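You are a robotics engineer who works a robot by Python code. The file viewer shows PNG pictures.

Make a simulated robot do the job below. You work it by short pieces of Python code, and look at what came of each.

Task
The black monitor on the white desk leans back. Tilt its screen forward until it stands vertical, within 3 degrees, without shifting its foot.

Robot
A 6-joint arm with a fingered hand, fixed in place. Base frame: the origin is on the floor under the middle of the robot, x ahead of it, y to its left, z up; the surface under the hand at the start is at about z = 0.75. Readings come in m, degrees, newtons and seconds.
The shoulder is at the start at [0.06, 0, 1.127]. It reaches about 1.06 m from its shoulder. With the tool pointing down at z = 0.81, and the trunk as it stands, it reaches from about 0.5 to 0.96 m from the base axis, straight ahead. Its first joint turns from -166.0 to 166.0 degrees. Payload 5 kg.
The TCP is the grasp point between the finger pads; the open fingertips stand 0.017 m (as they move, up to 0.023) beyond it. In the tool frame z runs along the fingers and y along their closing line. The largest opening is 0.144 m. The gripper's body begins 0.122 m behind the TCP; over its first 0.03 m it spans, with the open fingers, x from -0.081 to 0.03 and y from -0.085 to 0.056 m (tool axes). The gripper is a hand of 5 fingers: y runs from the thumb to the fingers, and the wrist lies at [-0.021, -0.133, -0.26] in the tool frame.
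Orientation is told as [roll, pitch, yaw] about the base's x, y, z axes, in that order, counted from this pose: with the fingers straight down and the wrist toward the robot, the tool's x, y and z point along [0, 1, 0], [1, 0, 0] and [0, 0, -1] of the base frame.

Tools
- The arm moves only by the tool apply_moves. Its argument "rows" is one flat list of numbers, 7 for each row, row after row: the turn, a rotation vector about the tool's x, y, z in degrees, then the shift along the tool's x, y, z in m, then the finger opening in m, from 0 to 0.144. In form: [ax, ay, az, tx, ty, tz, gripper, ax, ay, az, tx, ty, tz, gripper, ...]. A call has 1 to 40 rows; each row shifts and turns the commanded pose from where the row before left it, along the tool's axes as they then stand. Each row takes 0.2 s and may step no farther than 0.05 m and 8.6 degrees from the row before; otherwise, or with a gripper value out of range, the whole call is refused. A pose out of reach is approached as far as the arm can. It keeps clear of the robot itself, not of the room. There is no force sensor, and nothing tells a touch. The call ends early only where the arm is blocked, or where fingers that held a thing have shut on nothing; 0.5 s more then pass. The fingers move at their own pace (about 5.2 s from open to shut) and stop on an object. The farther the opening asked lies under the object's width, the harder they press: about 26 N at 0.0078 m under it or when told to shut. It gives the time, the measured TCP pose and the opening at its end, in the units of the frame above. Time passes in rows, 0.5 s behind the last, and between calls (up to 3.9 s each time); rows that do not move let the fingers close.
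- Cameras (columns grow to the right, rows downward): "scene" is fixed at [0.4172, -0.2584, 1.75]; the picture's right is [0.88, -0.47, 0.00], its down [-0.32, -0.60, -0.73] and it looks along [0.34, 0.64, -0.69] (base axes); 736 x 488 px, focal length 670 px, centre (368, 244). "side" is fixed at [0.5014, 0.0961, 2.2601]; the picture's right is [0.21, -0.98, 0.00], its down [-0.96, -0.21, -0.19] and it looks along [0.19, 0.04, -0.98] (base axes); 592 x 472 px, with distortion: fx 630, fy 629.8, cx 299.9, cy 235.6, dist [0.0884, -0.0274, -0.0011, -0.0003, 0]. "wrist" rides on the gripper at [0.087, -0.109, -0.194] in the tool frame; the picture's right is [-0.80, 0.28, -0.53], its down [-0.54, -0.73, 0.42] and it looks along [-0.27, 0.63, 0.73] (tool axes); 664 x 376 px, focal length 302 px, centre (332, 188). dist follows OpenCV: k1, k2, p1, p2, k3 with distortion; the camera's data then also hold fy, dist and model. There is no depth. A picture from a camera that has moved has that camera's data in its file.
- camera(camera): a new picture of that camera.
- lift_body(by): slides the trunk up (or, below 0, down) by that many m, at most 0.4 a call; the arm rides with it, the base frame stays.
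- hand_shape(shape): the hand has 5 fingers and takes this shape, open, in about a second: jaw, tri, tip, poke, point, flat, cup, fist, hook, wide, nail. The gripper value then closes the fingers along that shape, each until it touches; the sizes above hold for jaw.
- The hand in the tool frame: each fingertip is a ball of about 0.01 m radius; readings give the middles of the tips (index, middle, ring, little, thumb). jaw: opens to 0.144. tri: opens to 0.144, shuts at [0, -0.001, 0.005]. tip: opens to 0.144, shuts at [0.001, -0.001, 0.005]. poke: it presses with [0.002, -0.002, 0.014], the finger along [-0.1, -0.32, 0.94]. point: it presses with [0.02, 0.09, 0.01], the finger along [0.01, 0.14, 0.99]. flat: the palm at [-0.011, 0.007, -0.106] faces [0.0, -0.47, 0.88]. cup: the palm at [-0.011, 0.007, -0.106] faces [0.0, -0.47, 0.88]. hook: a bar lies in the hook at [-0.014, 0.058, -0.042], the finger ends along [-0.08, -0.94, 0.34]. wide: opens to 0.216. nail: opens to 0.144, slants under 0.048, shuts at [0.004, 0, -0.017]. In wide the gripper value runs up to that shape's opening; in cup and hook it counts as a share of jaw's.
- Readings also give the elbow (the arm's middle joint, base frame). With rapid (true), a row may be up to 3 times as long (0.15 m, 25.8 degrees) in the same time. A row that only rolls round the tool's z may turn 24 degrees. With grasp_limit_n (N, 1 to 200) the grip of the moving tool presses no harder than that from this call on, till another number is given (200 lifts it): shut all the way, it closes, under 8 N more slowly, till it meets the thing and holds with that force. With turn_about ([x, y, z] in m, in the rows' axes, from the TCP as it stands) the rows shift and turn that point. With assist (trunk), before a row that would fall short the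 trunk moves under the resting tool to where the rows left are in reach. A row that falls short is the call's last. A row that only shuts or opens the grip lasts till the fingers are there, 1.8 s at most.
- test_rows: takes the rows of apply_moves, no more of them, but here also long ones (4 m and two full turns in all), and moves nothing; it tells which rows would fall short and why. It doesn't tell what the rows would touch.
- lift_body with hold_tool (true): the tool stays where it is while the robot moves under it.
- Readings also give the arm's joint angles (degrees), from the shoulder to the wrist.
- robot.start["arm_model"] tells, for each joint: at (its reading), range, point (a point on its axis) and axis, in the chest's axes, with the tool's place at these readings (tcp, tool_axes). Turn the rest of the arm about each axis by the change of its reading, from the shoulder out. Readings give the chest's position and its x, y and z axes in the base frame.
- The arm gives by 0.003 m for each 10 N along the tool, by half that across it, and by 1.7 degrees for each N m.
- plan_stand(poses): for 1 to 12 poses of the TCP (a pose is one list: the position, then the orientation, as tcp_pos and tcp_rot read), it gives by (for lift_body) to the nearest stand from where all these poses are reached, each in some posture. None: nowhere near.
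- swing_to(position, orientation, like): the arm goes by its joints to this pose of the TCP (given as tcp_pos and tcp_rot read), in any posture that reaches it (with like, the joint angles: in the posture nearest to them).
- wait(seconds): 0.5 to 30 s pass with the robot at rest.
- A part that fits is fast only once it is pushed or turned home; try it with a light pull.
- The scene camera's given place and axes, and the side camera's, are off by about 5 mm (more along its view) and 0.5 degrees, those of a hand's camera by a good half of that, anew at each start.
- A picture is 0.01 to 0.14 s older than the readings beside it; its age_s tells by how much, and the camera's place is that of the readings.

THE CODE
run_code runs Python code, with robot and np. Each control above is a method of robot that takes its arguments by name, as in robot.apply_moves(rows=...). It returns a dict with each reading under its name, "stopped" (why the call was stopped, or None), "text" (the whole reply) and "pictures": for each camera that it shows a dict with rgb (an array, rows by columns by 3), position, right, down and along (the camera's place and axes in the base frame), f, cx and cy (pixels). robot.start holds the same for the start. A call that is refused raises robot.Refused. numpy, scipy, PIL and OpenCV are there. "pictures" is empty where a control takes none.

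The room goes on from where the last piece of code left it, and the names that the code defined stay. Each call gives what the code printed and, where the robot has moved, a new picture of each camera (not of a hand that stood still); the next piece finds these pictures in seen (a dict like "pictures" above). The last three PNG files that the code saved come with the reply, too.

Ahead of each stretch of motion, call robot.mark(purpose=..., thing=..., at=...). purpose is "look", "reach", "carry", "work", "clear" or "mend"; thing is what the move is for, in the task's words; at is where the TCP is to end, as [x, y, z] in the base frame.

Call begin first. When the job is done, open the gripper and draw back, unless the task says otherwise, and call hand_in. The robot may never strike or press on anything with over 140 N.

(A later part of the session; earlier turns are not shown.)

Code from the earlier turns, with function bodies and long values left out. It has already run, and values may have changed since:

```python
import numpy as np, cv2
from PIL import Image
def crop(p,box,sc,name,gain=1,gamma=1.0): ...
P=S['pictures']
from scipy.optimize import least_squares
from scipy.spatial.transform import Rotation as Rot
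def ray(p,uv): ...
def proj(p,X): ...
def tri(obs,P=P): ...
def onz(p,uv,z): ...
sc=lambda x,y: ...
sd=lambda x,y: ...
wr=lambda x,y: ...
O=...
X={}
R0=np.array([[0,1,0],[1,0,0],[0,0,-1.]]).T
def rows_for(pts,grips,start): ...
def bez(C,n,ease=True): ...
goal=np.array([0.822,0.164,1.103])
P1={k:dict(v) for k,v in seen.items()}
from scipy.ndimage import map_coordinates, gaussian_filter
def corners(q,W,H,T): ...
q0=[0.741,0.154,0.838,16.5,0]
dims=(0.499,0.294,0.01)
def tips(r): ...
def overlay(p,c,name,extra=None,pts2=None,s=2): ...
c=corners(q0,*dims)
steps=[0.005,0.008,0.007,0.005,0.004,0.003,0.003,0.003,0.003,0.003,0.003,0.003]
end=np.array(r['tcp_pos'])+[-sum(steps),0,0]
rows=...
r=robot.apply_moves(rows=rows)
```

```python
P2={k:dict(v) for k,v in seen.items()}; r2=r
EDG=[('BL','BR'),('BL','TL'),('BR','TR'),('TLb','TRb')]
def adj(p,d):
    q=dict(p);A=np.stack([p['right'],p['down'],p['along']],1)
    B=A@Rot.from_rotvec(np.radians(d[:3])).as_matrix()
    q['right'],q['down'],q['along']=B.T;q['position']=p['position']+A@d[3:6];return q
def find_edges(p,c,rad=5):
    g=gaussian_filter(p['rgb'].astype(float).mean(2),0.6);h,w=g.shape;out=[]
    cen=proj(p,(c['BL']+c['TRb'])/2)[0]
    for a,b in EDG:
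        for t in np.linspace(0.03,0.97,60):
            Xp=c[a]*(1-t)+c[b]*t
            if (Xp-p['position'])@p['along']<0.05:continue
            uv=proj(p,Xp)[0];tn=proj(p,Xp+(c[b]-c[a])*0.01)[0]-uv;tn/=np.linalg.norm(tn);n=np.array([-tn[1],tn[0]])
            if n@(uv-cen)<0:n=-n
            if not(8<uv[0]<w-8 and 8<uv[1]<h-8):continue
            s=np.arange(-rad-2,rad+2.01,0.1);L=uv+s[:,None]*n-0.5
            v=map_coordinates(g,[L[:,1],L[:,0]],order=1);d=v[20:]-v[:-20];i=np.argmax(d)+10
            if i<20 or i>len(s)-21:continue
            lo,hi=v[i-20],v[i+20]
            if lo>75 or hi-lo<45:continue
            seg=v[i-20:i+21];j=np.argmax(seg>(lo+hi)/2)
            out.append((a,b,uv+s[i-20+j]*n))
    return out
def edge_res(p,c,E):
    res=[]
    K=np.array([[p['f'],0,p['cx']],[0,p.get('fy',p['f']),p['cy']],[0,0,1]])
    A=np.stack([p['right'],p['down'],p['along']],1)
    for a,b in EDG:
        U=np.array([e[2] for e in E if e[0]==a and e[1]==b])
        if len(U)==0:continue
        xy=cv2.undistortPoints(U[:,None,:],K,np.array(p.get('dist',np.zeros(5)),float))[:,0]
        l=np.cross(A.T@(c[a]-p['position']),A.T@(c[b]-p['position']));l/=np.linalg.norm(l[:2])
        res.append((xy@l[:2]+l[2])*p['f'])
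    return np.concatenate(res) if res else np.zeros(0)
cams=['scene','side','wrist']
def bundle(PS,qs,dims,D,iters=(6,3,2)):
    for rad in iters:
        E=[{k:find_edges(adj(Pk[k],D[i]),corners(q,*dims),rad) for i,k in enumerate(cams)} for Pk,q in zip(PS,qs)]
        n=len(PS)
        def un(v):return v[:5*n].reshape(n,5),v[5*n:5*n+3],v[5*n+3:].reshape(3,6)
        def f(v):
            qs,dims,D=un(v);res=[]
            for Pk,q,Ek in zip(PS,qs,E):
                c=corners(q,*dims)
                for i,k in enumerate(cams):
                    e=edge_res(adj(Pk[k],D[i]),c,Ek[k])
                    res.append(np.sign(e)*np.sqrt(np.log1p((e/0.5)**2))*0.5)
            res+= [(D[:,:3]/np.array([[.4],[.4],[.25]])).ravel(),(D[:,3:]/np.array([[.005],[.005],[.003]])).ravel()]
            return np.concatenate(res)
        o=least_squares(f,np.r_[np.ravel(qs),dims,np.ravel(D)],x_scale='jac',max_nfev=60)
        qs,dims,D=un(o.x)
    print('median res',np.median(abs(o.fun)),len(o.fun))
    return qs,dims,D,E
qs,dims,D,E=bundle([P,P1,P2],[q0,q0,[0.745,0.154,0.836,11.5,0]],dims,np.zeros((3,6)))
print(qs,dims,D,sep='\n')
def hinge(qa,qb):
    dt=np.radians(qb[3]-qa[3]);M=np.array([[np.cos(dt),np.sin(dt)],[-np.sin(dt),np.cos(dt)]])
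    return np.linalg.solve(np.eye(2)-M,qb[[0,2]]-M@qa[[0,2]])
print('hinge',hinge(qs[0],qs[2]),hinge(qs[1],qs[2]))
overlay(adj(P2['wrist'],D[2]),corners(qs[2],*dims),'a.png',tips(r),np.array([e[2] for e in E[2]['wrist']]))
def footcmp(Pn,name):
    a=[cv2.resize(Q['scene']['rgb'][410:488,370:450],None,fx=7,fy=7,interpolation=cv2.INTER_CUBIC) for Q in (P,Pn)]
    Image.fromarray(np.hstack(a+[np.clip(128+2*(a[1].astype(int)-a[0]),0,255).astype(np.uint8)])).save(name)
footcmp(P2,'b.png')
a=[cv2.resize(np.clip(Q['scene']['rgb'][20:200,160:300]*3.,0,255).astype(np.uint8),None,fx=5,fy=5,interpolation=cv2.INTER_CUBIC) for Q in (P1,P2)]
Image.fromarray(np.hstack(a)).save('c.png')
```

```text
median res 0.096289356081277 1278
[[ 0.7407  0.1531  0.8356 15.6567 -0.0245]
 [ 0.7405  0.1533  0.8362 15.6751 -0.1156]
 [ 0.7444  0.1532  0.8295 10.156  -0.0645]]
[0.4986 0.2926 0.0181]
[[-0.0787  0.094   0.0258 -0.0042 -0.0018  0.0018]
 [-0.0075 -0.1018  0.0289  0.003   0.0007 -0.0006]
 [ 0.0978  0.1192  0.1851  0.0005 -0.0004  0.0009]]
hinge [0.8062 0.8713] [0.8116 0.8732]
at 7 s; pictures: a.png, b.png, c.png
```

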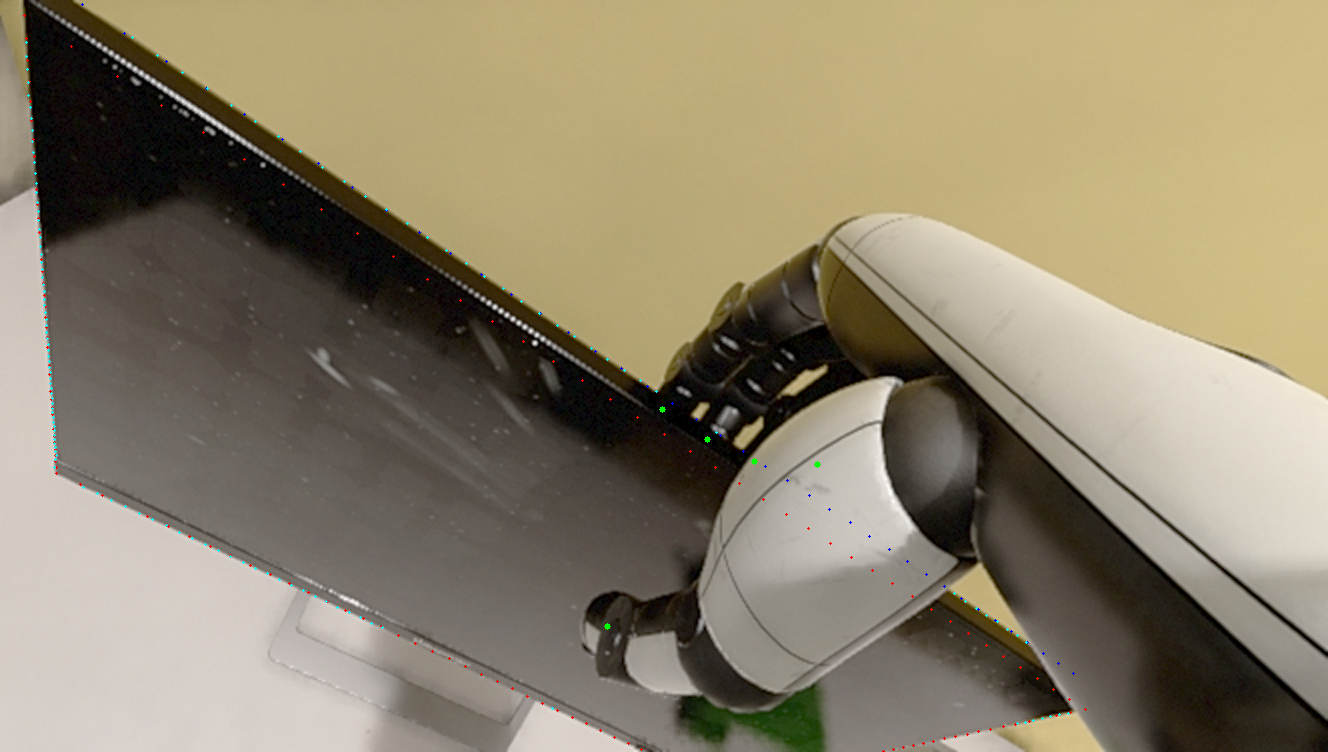

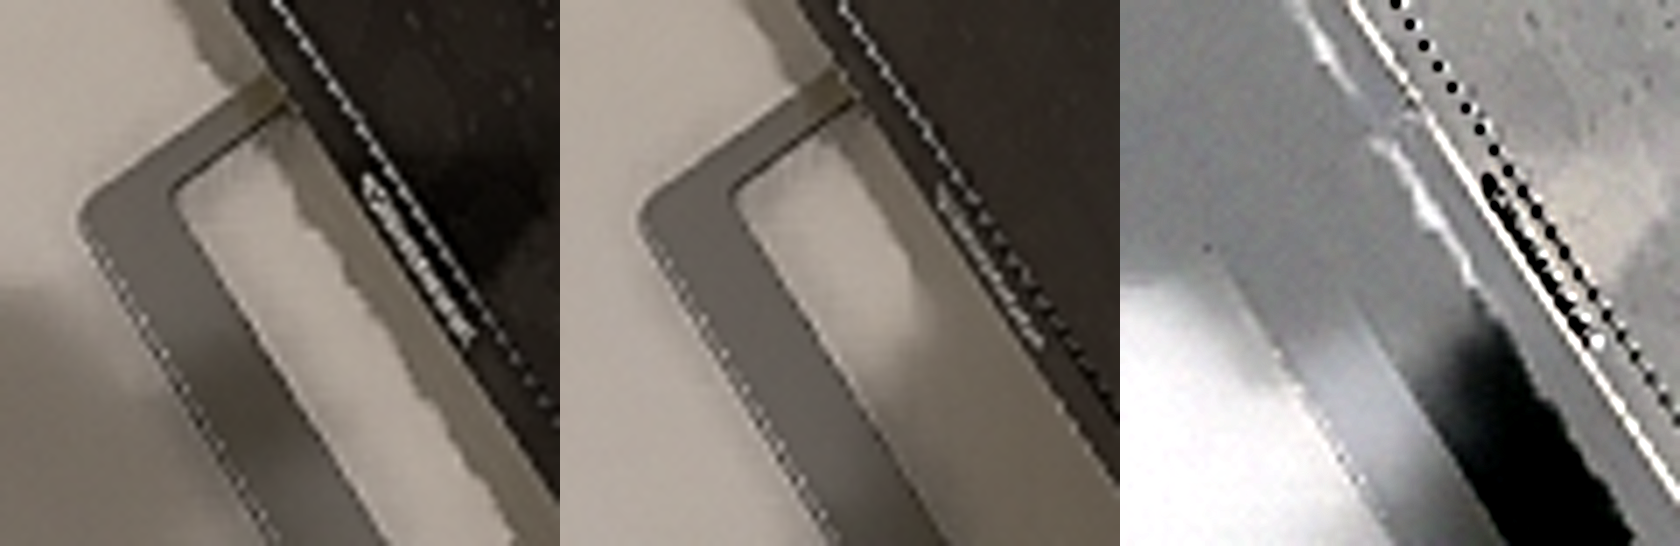

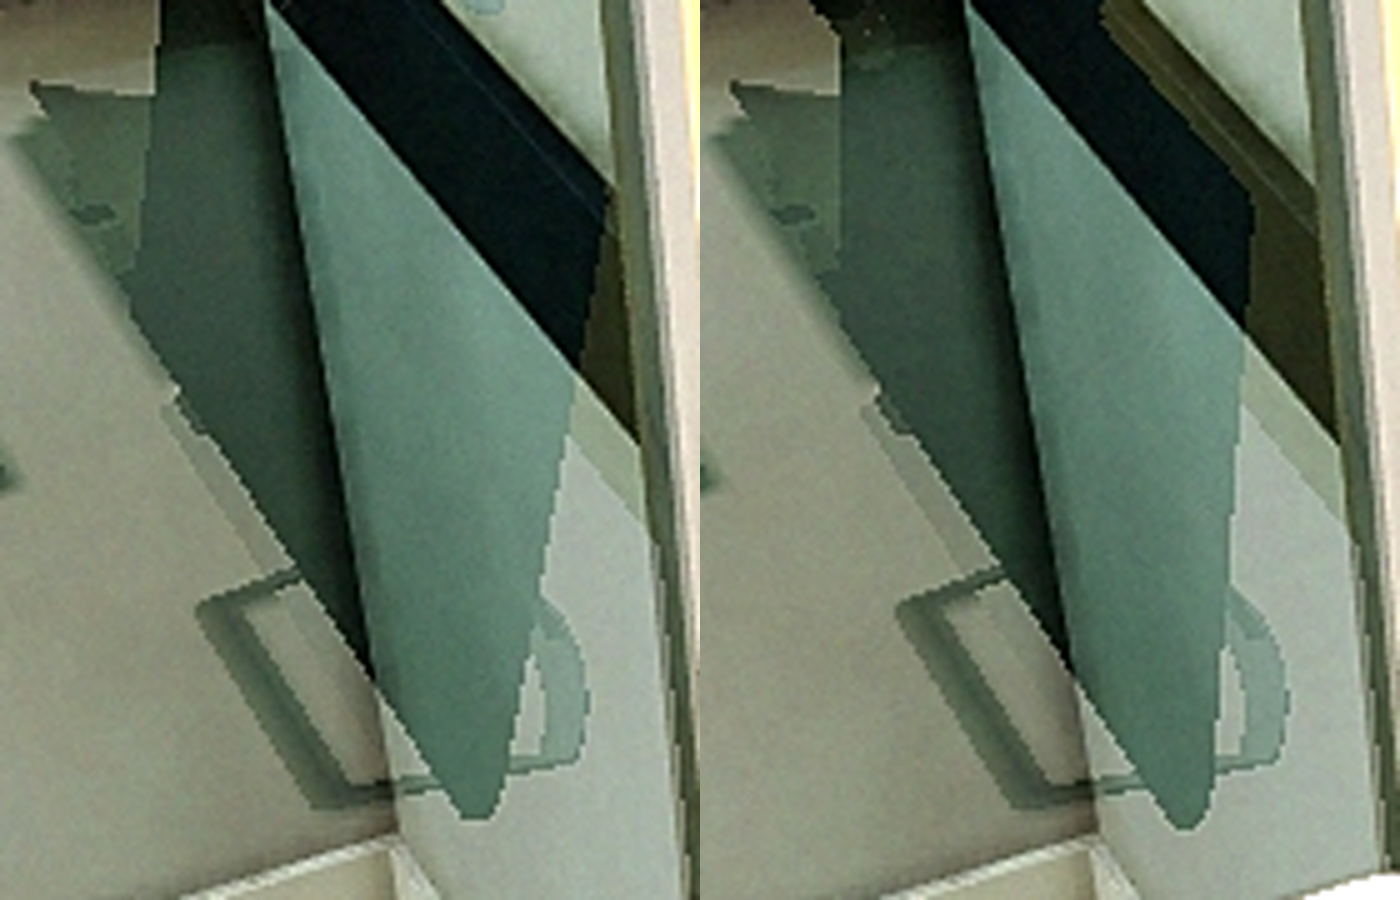

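```python
def centroid(p,uv,rad=3):
    g=p['rgb'].astype(float).mean(2)
    for _ in range(2):
        x,y=int(uv[0]),int(uv[1]);w=g[y-rad:y+rad+1,x-rad:x+rad+1];bg=np.median(g[y-rad-3:y+rad+4,x-rad-3:x+rad+4])
        w=np.clip(w-bg-0.35*(w.max()-bg),0,None);yy,xx=np.mgrid[y-rad:y+rad+1,x-rad:x+rad+1]
        uv=np.array([(w*xx).sum(),(w*yy).sum()])/w.sum()+0.5
    return uv
def frame(q):
    x,y,z,t,yaw=q;t=np.radians(t);Rz=Rot.from_euler('z',yaw,degrees=True).as_matrix()
    return np.array([x,y,z]),Rz@np.array([[np.cos(t),0,-np.sin(t)],[0,1,0],[np.sin(t),0,np.cos(t)]]).T
SP=['spot','spot2','spot3','spot4']
sobs=[(0,k,j,centroid(P[k],uv,2)) for j,n in enumerate(SP) for k,uv in O[n].items() if not(n=='spot' and k=='wrist')]
sobs+=[(1,'wrist',3,centroid(P1['wrist'],(134.5,208),3)),(2,'wrist',3,centroid(P2['wrist'],(161.5,178.5),3)),(2,'scene',1,centroid(P2['scene'],(533.5,436),2))]
for s_ in sobs:print(s_)
def bundle2(PS,qs,dims,D,Tfix=None,iters=(4,2)):
    b,F=frame(qs[0]);sp=np.array([(F.T@(X[n]-b))[1:] for n in SP]);n=len(PS)
    for rad in iters:
        E=[{k:[e for e in find_edges(adj(Pk[k],D[i]),corners(q,*dims),rad) if not(k=='scene' and e[0]=='BR')] for i,k in enumerate(cams)} for Pk,q in zip(PS,qs)]
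        def un(v):return v[:5*n].reshape(n,5),v[5*n:5*n+3],v[5*n+3:5*n+21].reshape(3,6),v[5*n+21:].reshape(-1,2)
        def f(v):
            qs,dims,D,sp=un(v);res=[]
            for Pk,q,Ek in zip(PS,qs,E):
                c=corners(q,*dims)
                for i,k in enumerate(cams):
                    e=edge_res(adj(Pk[k],D[i]),c,Ek[k])
                    res.append(np.sign(e)*np.sqrt(np.log1p((e/0.5)**2))*0.5)
            for m,k,j,uv in sobs:
                b,F=frame(qs[m]);e=proj(adj(PS[m][k],D[cams.index(k)]),b+F@np.r_[0.001,sp[j]])[0]-uv
                res.append(np.sign(e)*np.sqrt(np.log1p((e/0.7)**2))*2)
            res+= [(D[:,:3]/np.array([[.4],[.4],[.25]])).ravel(),(D[:,3:]/np.array([[.005],[.005],[.003]])).ravel()]
            if Tfix:res.append([(dims[2]-Tfix)/0.0003])
            return np.concatenate(res)
        o=least_squares(f,np.r_[np.ravel(qs),dims,np.ravel(D),sp.ravel()],x_scale='jac',max_nfev=60)
        qs,dims,D,sp=un(o.x)
    print('cost',o.cost,'median res',np.median(abs(o.fun)),len(o.fun))
    return qs,dims,D,E
for Tf in (None,0.011):
    a=bundle2([P,P1,P2],qs,dims,D,Tf);print(*a[:3],sep='\n');print(hinge(a[0][0],a[0][2]))
qs,dims,D,E=a
for i,(k,n) in enumerate(zip(cams,'abc')):overlay(adj(P2[k],D[i]),corners(qs[2],*dims),n+'.png',tips(r),np.array([e[2] for e in E[2][k]]))
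b,F=frame(qs[2]);print((tips(r)-b)@F)
```

```text
(0, 'scene', 0, array([500.4955, 340.3229]))
(0, 'side', 0, array([317.7883, 194.8153]))
(0, 'scene', 1, array([543.3506, 430.8487]))
(0, 'side', 1, array([370.7454, 217.2416]))
(0, 'wrist', 1, array([358.7993, 210.9504]))
(0, 'scene', 2, array([470.1146, 400.9831]))
(0, 'side', 2, array([312.9886, 222.5   ]))
(0, 'wrist', 2, array([302.1371, 203.6734]))
(0, 'scene', 3, array([422.4035, 276.611 ]))
(0, 'side', 3, array([233.9112, 186.4596]))
(0, 'wrist', 3, array([255.7599, 137.9491]))
(1, 'wrist', 3, array([135.4324, 208.3646]))
(2, 'wrist', 3, array([161.2907, 178.7738]))
(2, 'scene', 1, array([532.0171, 437.3664]))
cost 29.144995959565083 median res 0.1011394010562355 1306
[[ 0.7417  0.1563  0.8364 15.5753  0.0097]
 [ 0.7416  0.1568  0.8366 15.6186 -0.0744]
 [ 0.7454  0.1562  0.8298 10.1291 -0.0271]]
[0.498  0.2927 0.0182]
[[ 0.4124 -0.0544 -0.24   -0.0024  0.0052 -0.005 ]
 [-0.0137 -0.1104  0.0033  0.0002 -0.0013  0.0002]
 [ 0.1674  0.0784  0.1578 -0.0008 -0.0024  0.0004]]
[0.813  0.8722]
cost 50.17937531505229 median res 0.10459070904460026 1311
[[ 0.743   0.1569  0.834  15.6237  0.0258]
 [ 0.7428  0.1574  0.8345 15.756  -0.1054]
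 [ 0.7467  0.1566  0.8279 10.3128  0.0095]]
[0.4993 0.3    0.0114]
[[ 0.3152 -0.0309 -0.1923 -0.002   0.0032 -0.0065]
 [ 0.2984 -0.0931 -0.0144 -0.0005  0.0058  0.0022]
 [ 0.1013 -0.0626  0.1304 -0.0001 -0.0041  0.0016]]
[0.8102 0.8707]
[[ 0.0214  0.0137  0.2817]
 [ 0.0219 -0.0119  0.2813]
 [ 0.0216 -0.0352  0.2862]
 [ 0.0224 -0.0555  0.3044]
 [-0.0677  0.0044  0.2651]]
at 7 s; pictures: a.png, b.png, c.png
```

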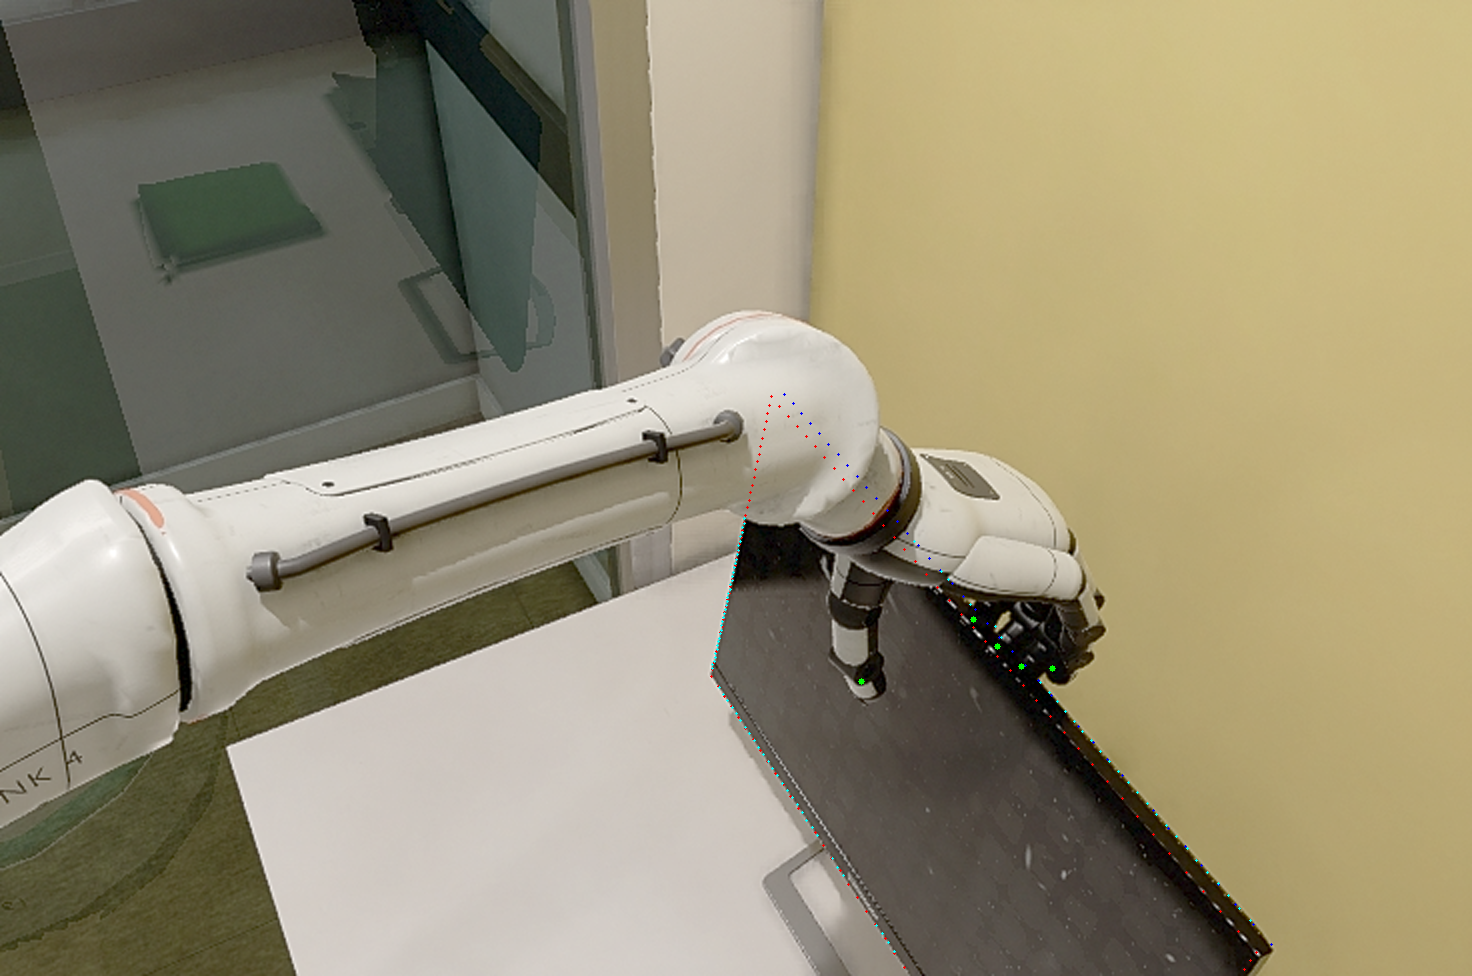

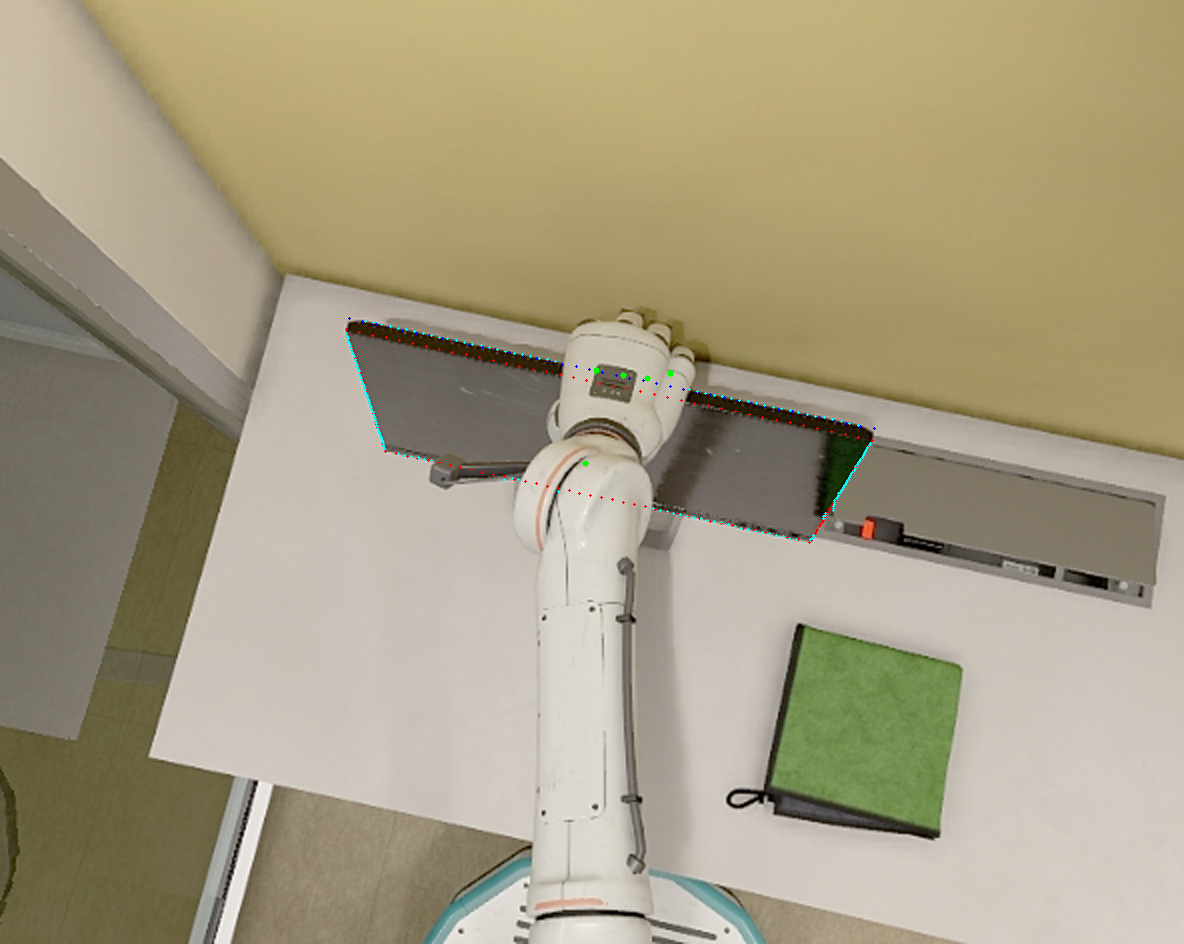

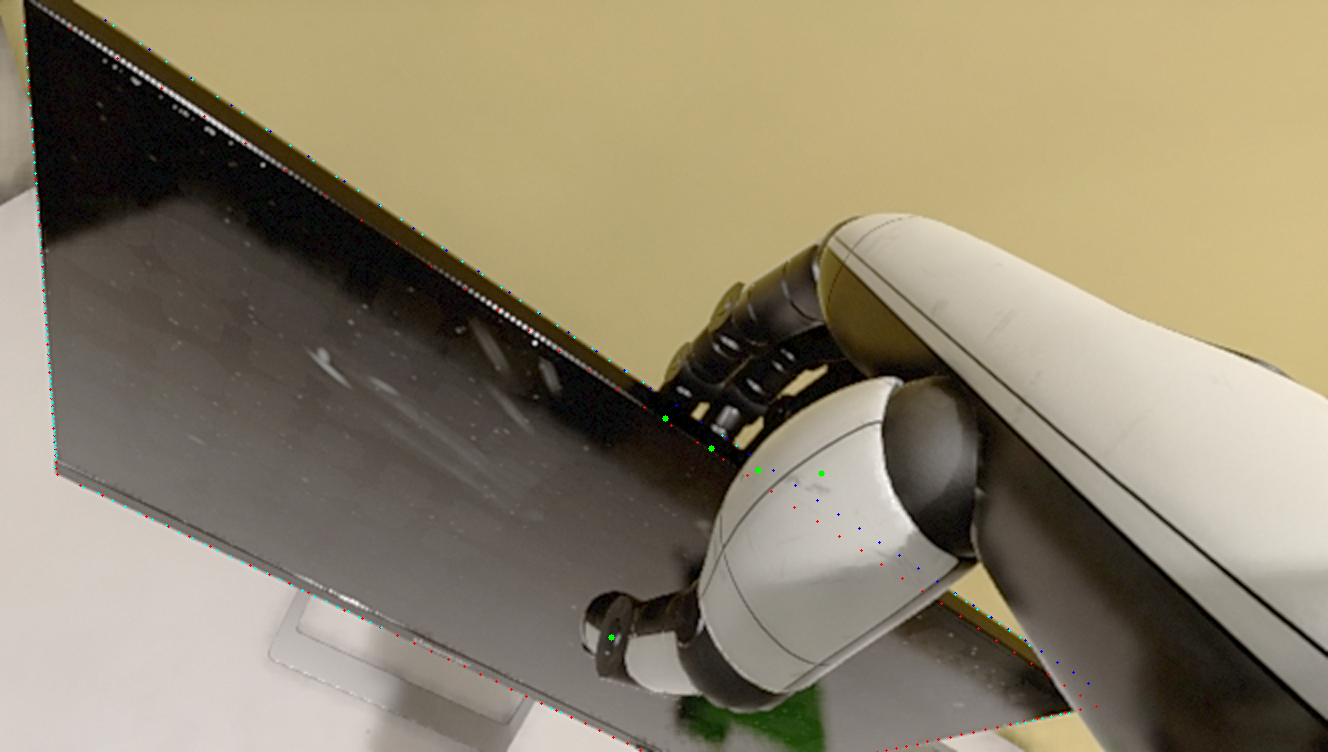

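```python
h=np.array([0.81,0.872]);t0=tips(r)[1][[0,2]]
u=np.linspace(0,1,14)[1:];u=0.5*(3*u*u-2*u**3)+0.5*u
cur=np.array(r['tcp_pos']);pts=[]
for a in np.radians(-10.2*u):
    d=h+np.array([[np.cos(a),np.sin(a)],[-np.sin(a),np.cos(a)]])@(t0-h)-t0
    pts.append(cur+[d[0],0,d[1]])
print(pts[-1]-cur)
robot.mark(purpose="work",thing="black monitor's screen",at=pts[-1].tolist())
r=robot.apply_moves(rows=rows_for(pts,[0.07]*len(pts),cur))
print(r['text'])
```

```text
[-0.0406  0.     -0.0021]
clock: 10.5
tcp_pos: [0.7318, 0.1616, 1.1028]
tcp_rot: [-0.1, 0.0, 0.0]
width: 0.0706
shape: jaw
fingertips: [[0.0094, 0.0444, 0.004], [-0.0162, 0.0448, 0.0046], [-0.0385, 0.0457, 0.0011], [-0.0599, 0.0493, -0.0179], [0.0004, -0.0462, 0.0043]]
joint angles: [-14.6, 18.9, 0.0, 88.3, -25.9, 43.5, 12.1]
elbow: [0.2064, 0.0403, 1.4474]
joints allow a turn about the tool's z of: [90.0, -100.0]
trunk travel left (down, up): [-0.536, 0.054]
chest position: [0.0026, 0.0018, 1.1264]
chest axes: [[1.0, -0.0001, -0.0016], [0.0001, 1.0, -0.0007], [0.0016, 0.0007, 1.0]]
at 11 s; pictures: scene, wrist, side
```

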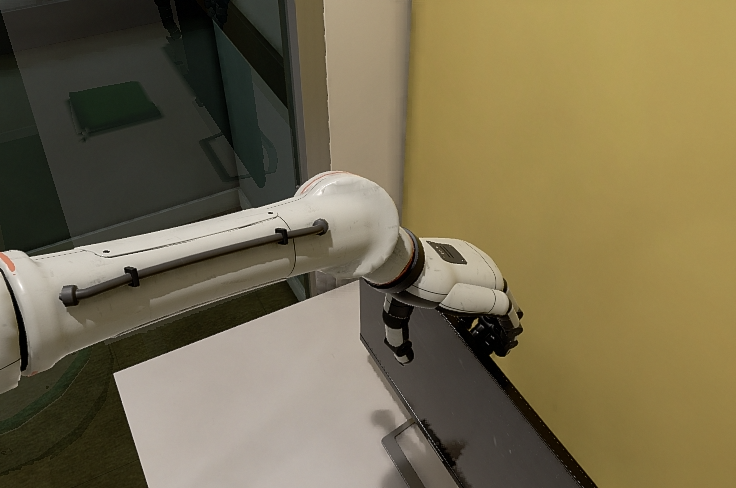

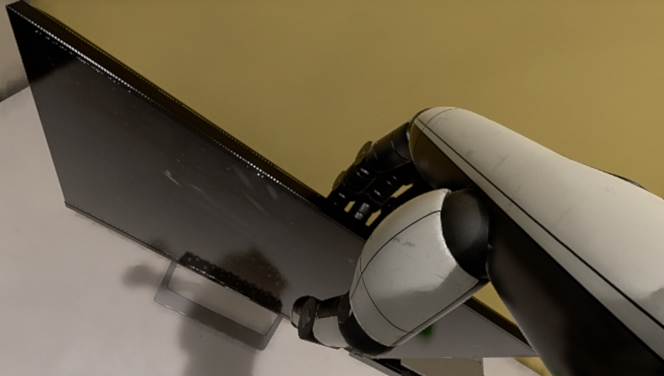

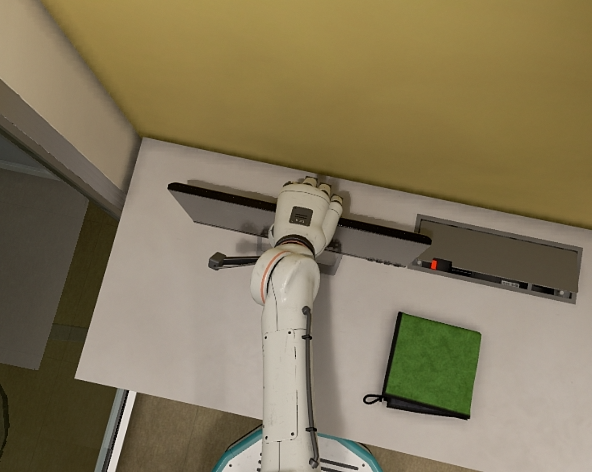

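```python
P3={k:dict(v) for k,v in seen.items()}; r3=r
qi=np.vstack([qs,[0.755,0.1566,0.8175,0,0]])
for Tf in (None,0.011):
    a=bundle2([P,P1,P2,P3],qi,dims,D,Tf);print(*a[:3],sep='\n');print(hinge(a[0][0],a[0][3]))
qs,dims,D,E=a
print({k:len(v) for k,v in E[3].items()})
overlay(adj(P3['wrist'],D[2]),corners(qs[3],*dims),'a.png',tips(r),np.array([e[2] for e in E[3]['wrist']]))
overlay(adj(P3['side'],D[1]),corners(qs[3],*dims),'c.png',tips(r),np.array([e[2] for e in E[3]['side']]))
footcmp(P3,'b.png')
b,F=frame(qs[3]);print((tips(r)-b)@F)
```

```text
cost 40.11290821724666 median res 0.10357003965498009 1579
[[ 0.7421  0.1561  0.8366 15.517   0.0138]
 [ 0.742   0.1565  0.8368 15.5444 -0.0578]
 [ 0.7458  0.1559  0.8299 10.0701 -0.0076]
 [ 0.7562  0.157   0.8168 -0.4761 -0.0459]]
[0.4978 0.2923 0.0188]
[[ 0.4051 -0.0139 -0.2581 -0.0028  0.005  -0.0051]
 [ 0.0334 -0.0984 -0.0125  0.0003 -0.0006  0.0002]
 [ 0.1672  0.1035  0.1391 -0.0008 -0.0026  0.0006]]
[0.8195 0.8767]
cost 70.8451879759997 median res 0.10621485459088595 1586
[[ 0.7443  0.1566  0.8342 15.4645  0.0362]
 [ 0.744   0.157   0.8349 15.6221 -0.0869]
 [ 0.7479  0.1563  0.8281 10.2155  0.0224]
 [ 0.7587  0.1593  0.8148  0.1021  0.023 ]]
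[0.4989 0.3002 0.0115]
[[ 0.3204  0.087  -0.269  -0.0033  0.0029 -0.007 ]
 [ 0.418  -0.0677 -0.0472 -0.0005  0.0075  0.003 ]
 [ 0.1022 -0.0299  0.1119  0.0003 -0.0049  0.0021]]
[0.8236 0.8779]
{'scene': 59, 'side': 81, 'wrist': 135}
[[ 0.017   0.0117  0.284 ]
 [ 0.0174 -0.0139  0.2835]
 [ 0.0183 -0.0362  0.287 ]
 [ 0.0218 -0.0576  0.3061]
 [-0.0736  0.0027  0.2836]]
at 11 s; pictures: a.png, c.png, b.png
```

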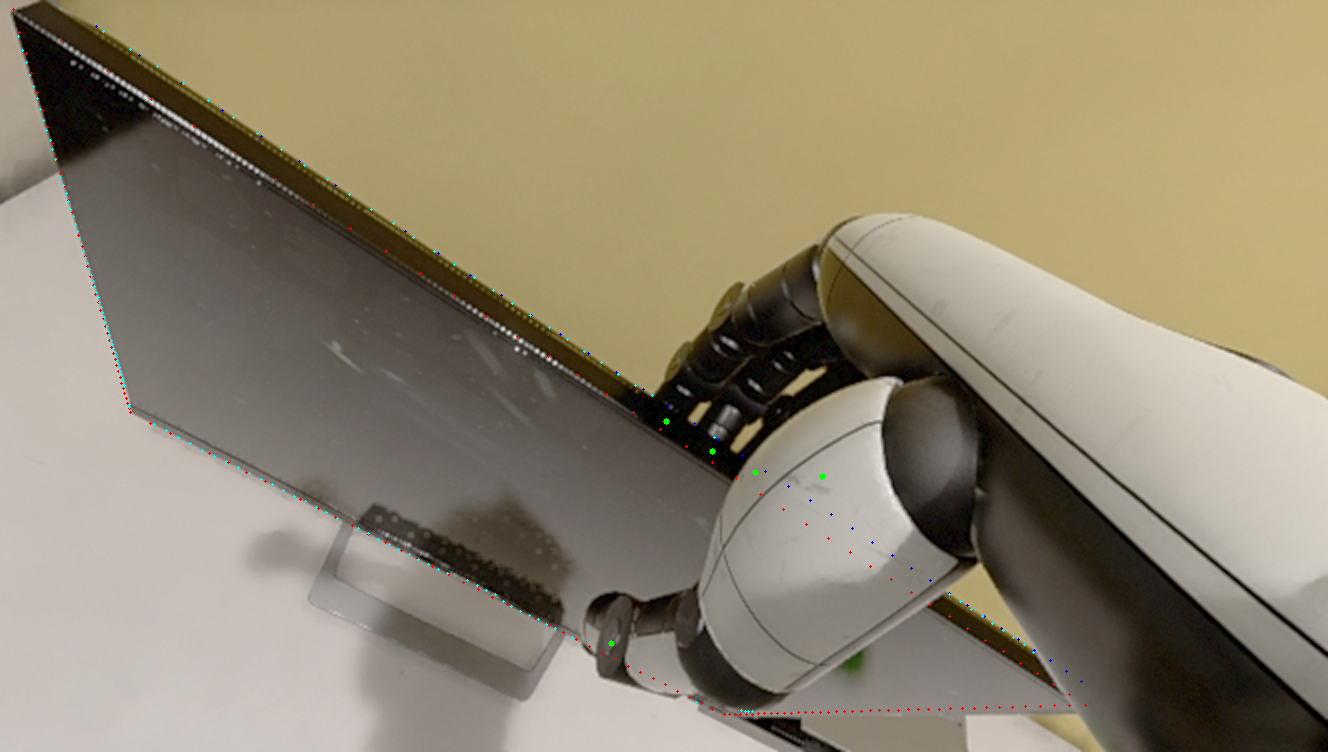

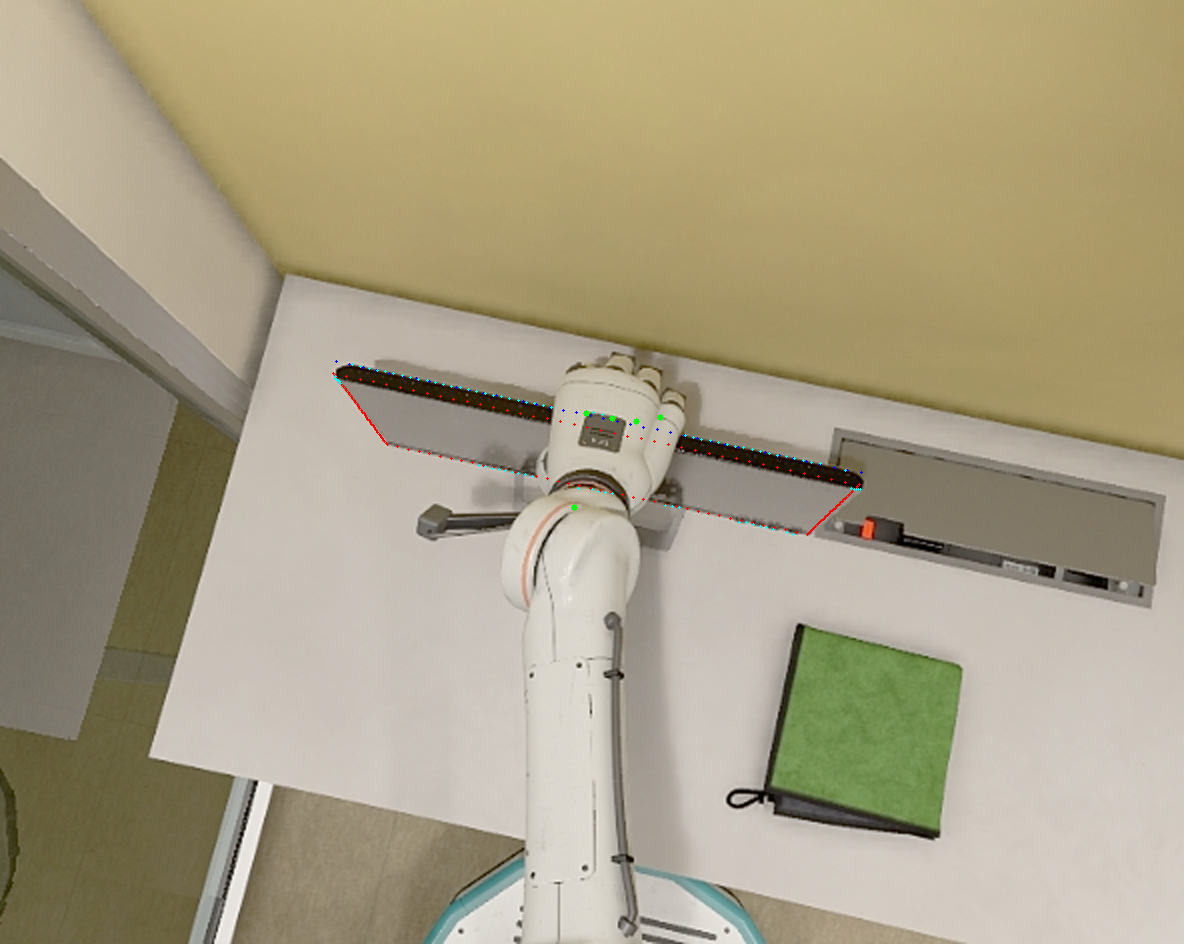

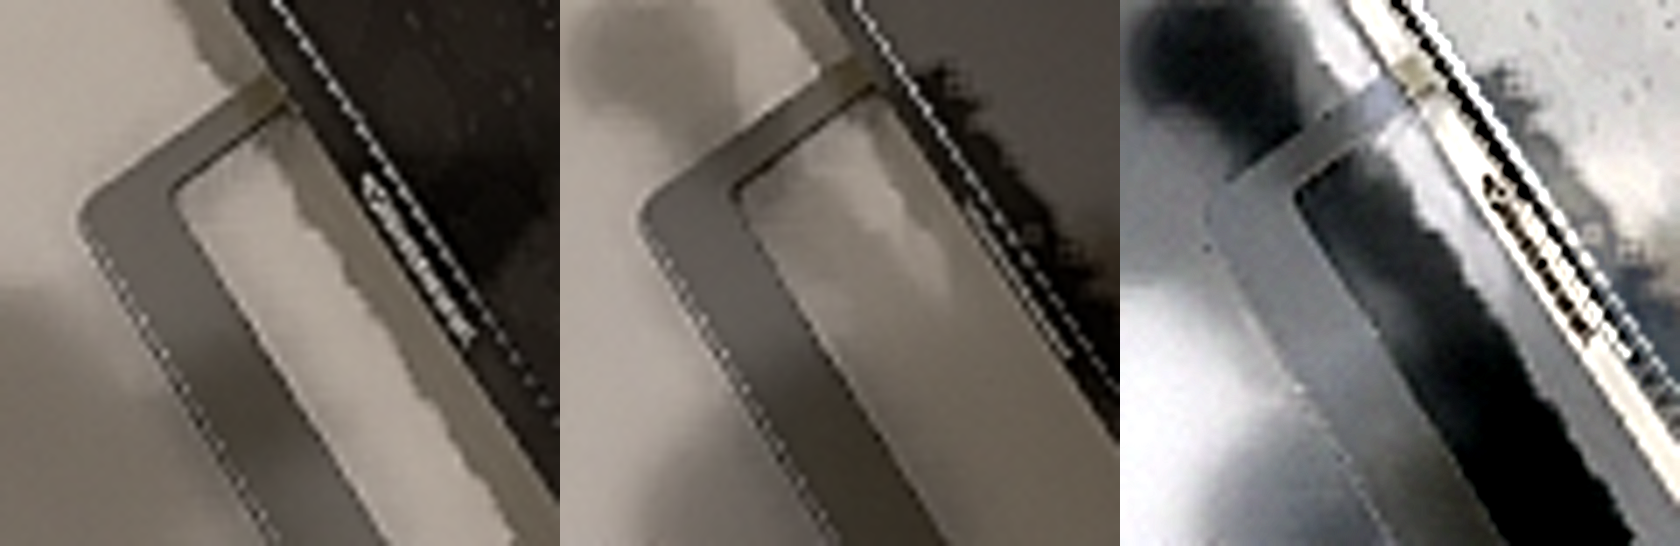

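```python
cur=np.array(r['tcp_pos']);goal=np.array([0.58,0.165,1.28])
pts=bez([cur,cur+[0.04,0,0.04],[0.78,0.163,1.27],goal],15)
print(pts)
rows=rows_for(pts,[0.144]*len(pts),cur)
t=robot.test_rows(rows=rows)['text'];print(t)
if t.startswith('every row'):
    robot.mark(purpose="clear",thing="black monitor",at=goal.tolist())
    r=robot.apply_moves(rows=rows);print(r['text'])
```

```text
[[0.7365 0.1616 1.108 ]
 [0.7434 0.1616 1.1185]
 [0.7502 0.1618 1.1343]
 [0.7543 0.1619 1.1549]
 [0.7534 0.1622 1.1789]
 [0.7454 0.1626 1.2037]
 [0.73   0.163  1.2263]
 [0.7091 0.1634 1.2445]
 [0.6851 0.1638 1.2579]
 [0.6607 0.1641 1.2671]
 [0.6374 0.1644 1.273 ]
 [0.6166 0.1646 1.2766]
 [0.5995 0.1648 1.2786]
 [0.587  0.1649 1.2796]
 [0.58   0.165  1.28  ]]
every row is in reach
fingertips at the last pose, as now bent (base frame): [[0.625, 0.174, 1.275], [0.625, 0.149, 1.275], [0.626, 0.126, 1.279], [0.629, 0.105, 1.298], [0.534, 0.165, 1.276]]
clock: 14.0
tcp_pos: [0.5797, 0.1638, 1.2802]
tcp_rot: [-0.1, -0.1, 0.0]
width: 0.139
shape: jaw
fingertips: [[0.0088, 0.0808, 0.0049], [-0.0163, 0.0822, 0.0056], [-0.0392, 0.0834, -0.0001], [-0.0613, 0.0795, -0.0254], [0.0003, -0.0828, 0.0032]]
joint angles: [-20.3, -5.9, 0.0, 93.2, -33.0, 68.2, 5.4]
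elbow: [0.063, 0.0016, 1.4853]
joints allow a turn about the tool's z of: [90.0, -120.0]
trunk travel left (down, up): [-0.536, 0.054]
chest position: [-0.0001, -0.0001, 1.1263]
chest axes: [[1.0, 0.0, -0.0006], [0.0, 1.0, -0.0007], [0.0006, 0.0007, 1.0]]
at 14 s; pictures: scene, wrist, side
```

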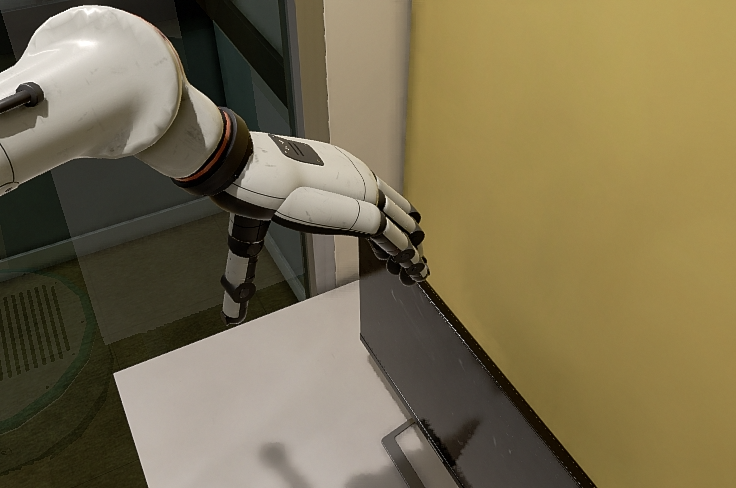

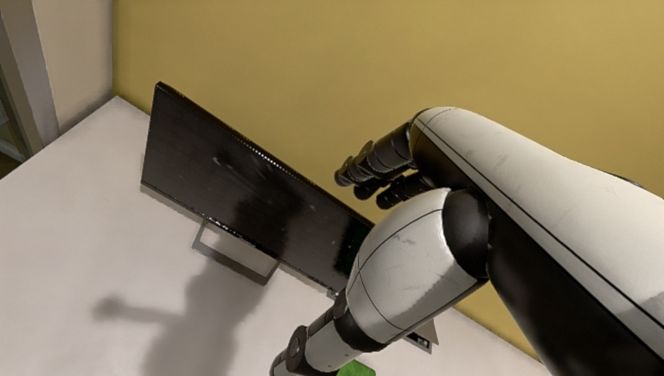

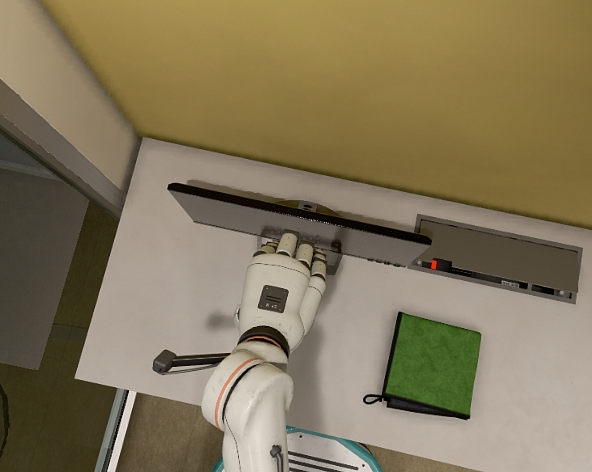

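```python
P4={k:dict(v) for k,v in seen.items()}
qi=np.vstack([qs,qs[3]])
for Tf in (None,0.011):
    a=bundle2([P,P1,P2,P3,P4],qi,dims,D,Tf);print(a[0])
footcmp(P4,'b.png')
im=[cv2.resize(Q['side']['rgb'][170:290,160:445],None,fx=4,fy=4,interpolation=cv2.INTER_CUBIC) for Q in (P3,P4)]
Image.fromarray(np.vstack(im)).save('a.png')
```

```text
cost 53.65366789272009 median res 0.11123561270899827 1899
[[ 0.7415  0.1559  0.8376 15.5939  0.0395]
 [ 0.7415  0.1563  0.8379 15.5723 -0.0132]
 [ 0.7453  0.1557  0.831  10.0597  0.0449]
 [ 0.7555  0.1565  0.8181 -0.5027  0.018 ]
 [ 0.7552  0.1549  0.8206 -0.7608 -0.0478]]
cost 93.0136618981295 median res 0.11517954299437919 1919
[[ 0.7448  0.1569  0.8367 15.4576 -0.0015]
 [ 0.7444  0.1573  0.8375 15.5971 -0.1215]
 [ 0.7483  0.1565  0.8307 10.187   0.0012]
 [ 0.7589  0.159   0.818   0.0154  0.033 ]
 [ 0.7584  0.1565  0.8201 -0.1838  0.0211]]
at 14 s; pictures: b.png, a.png
```

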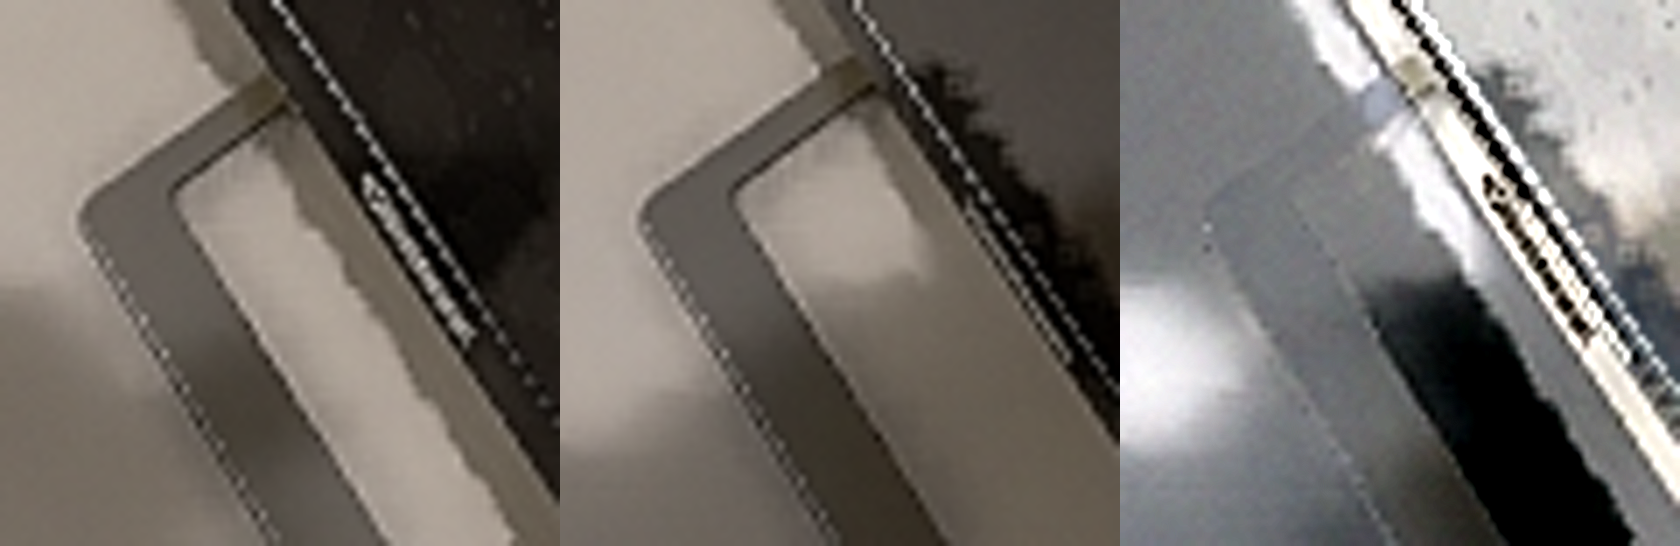

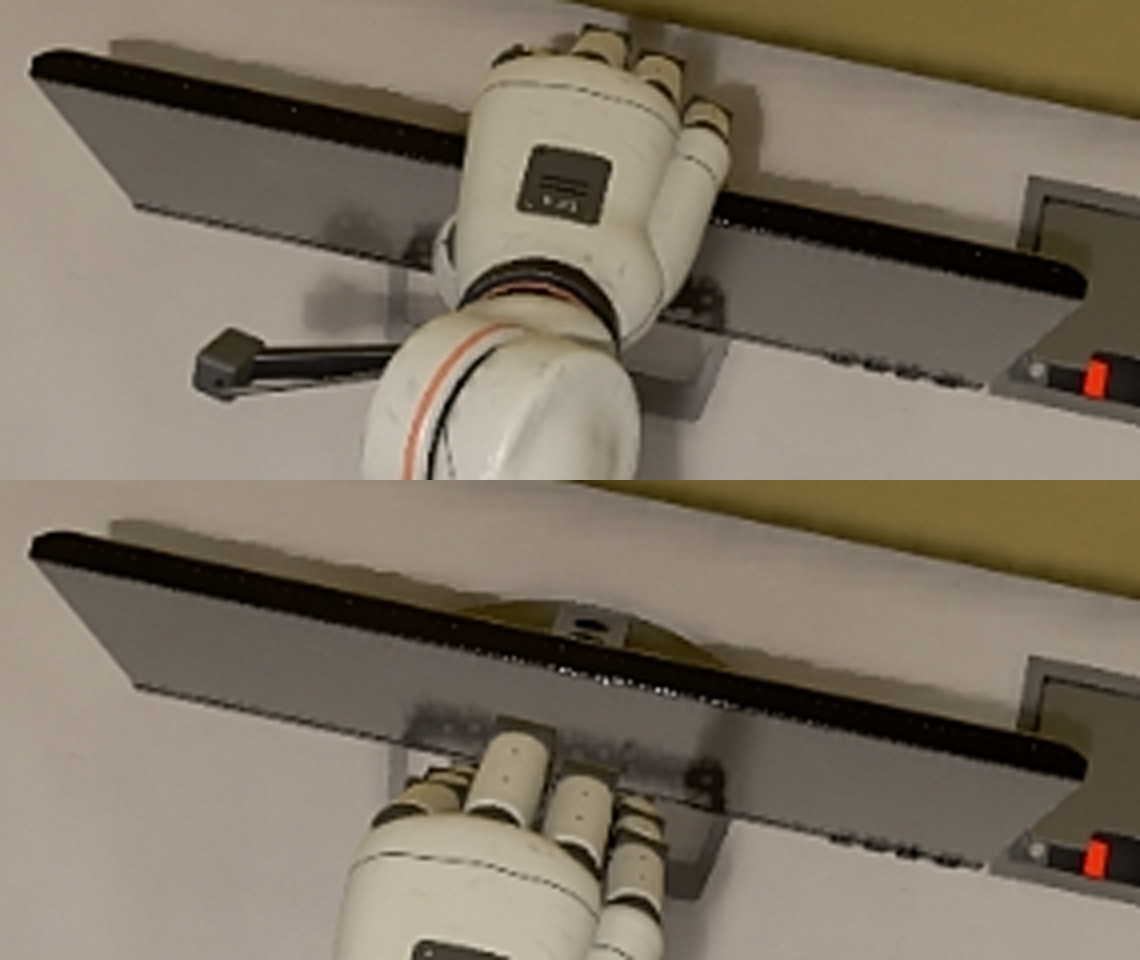

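Request:
hand_in()

```text
Handed in.
```

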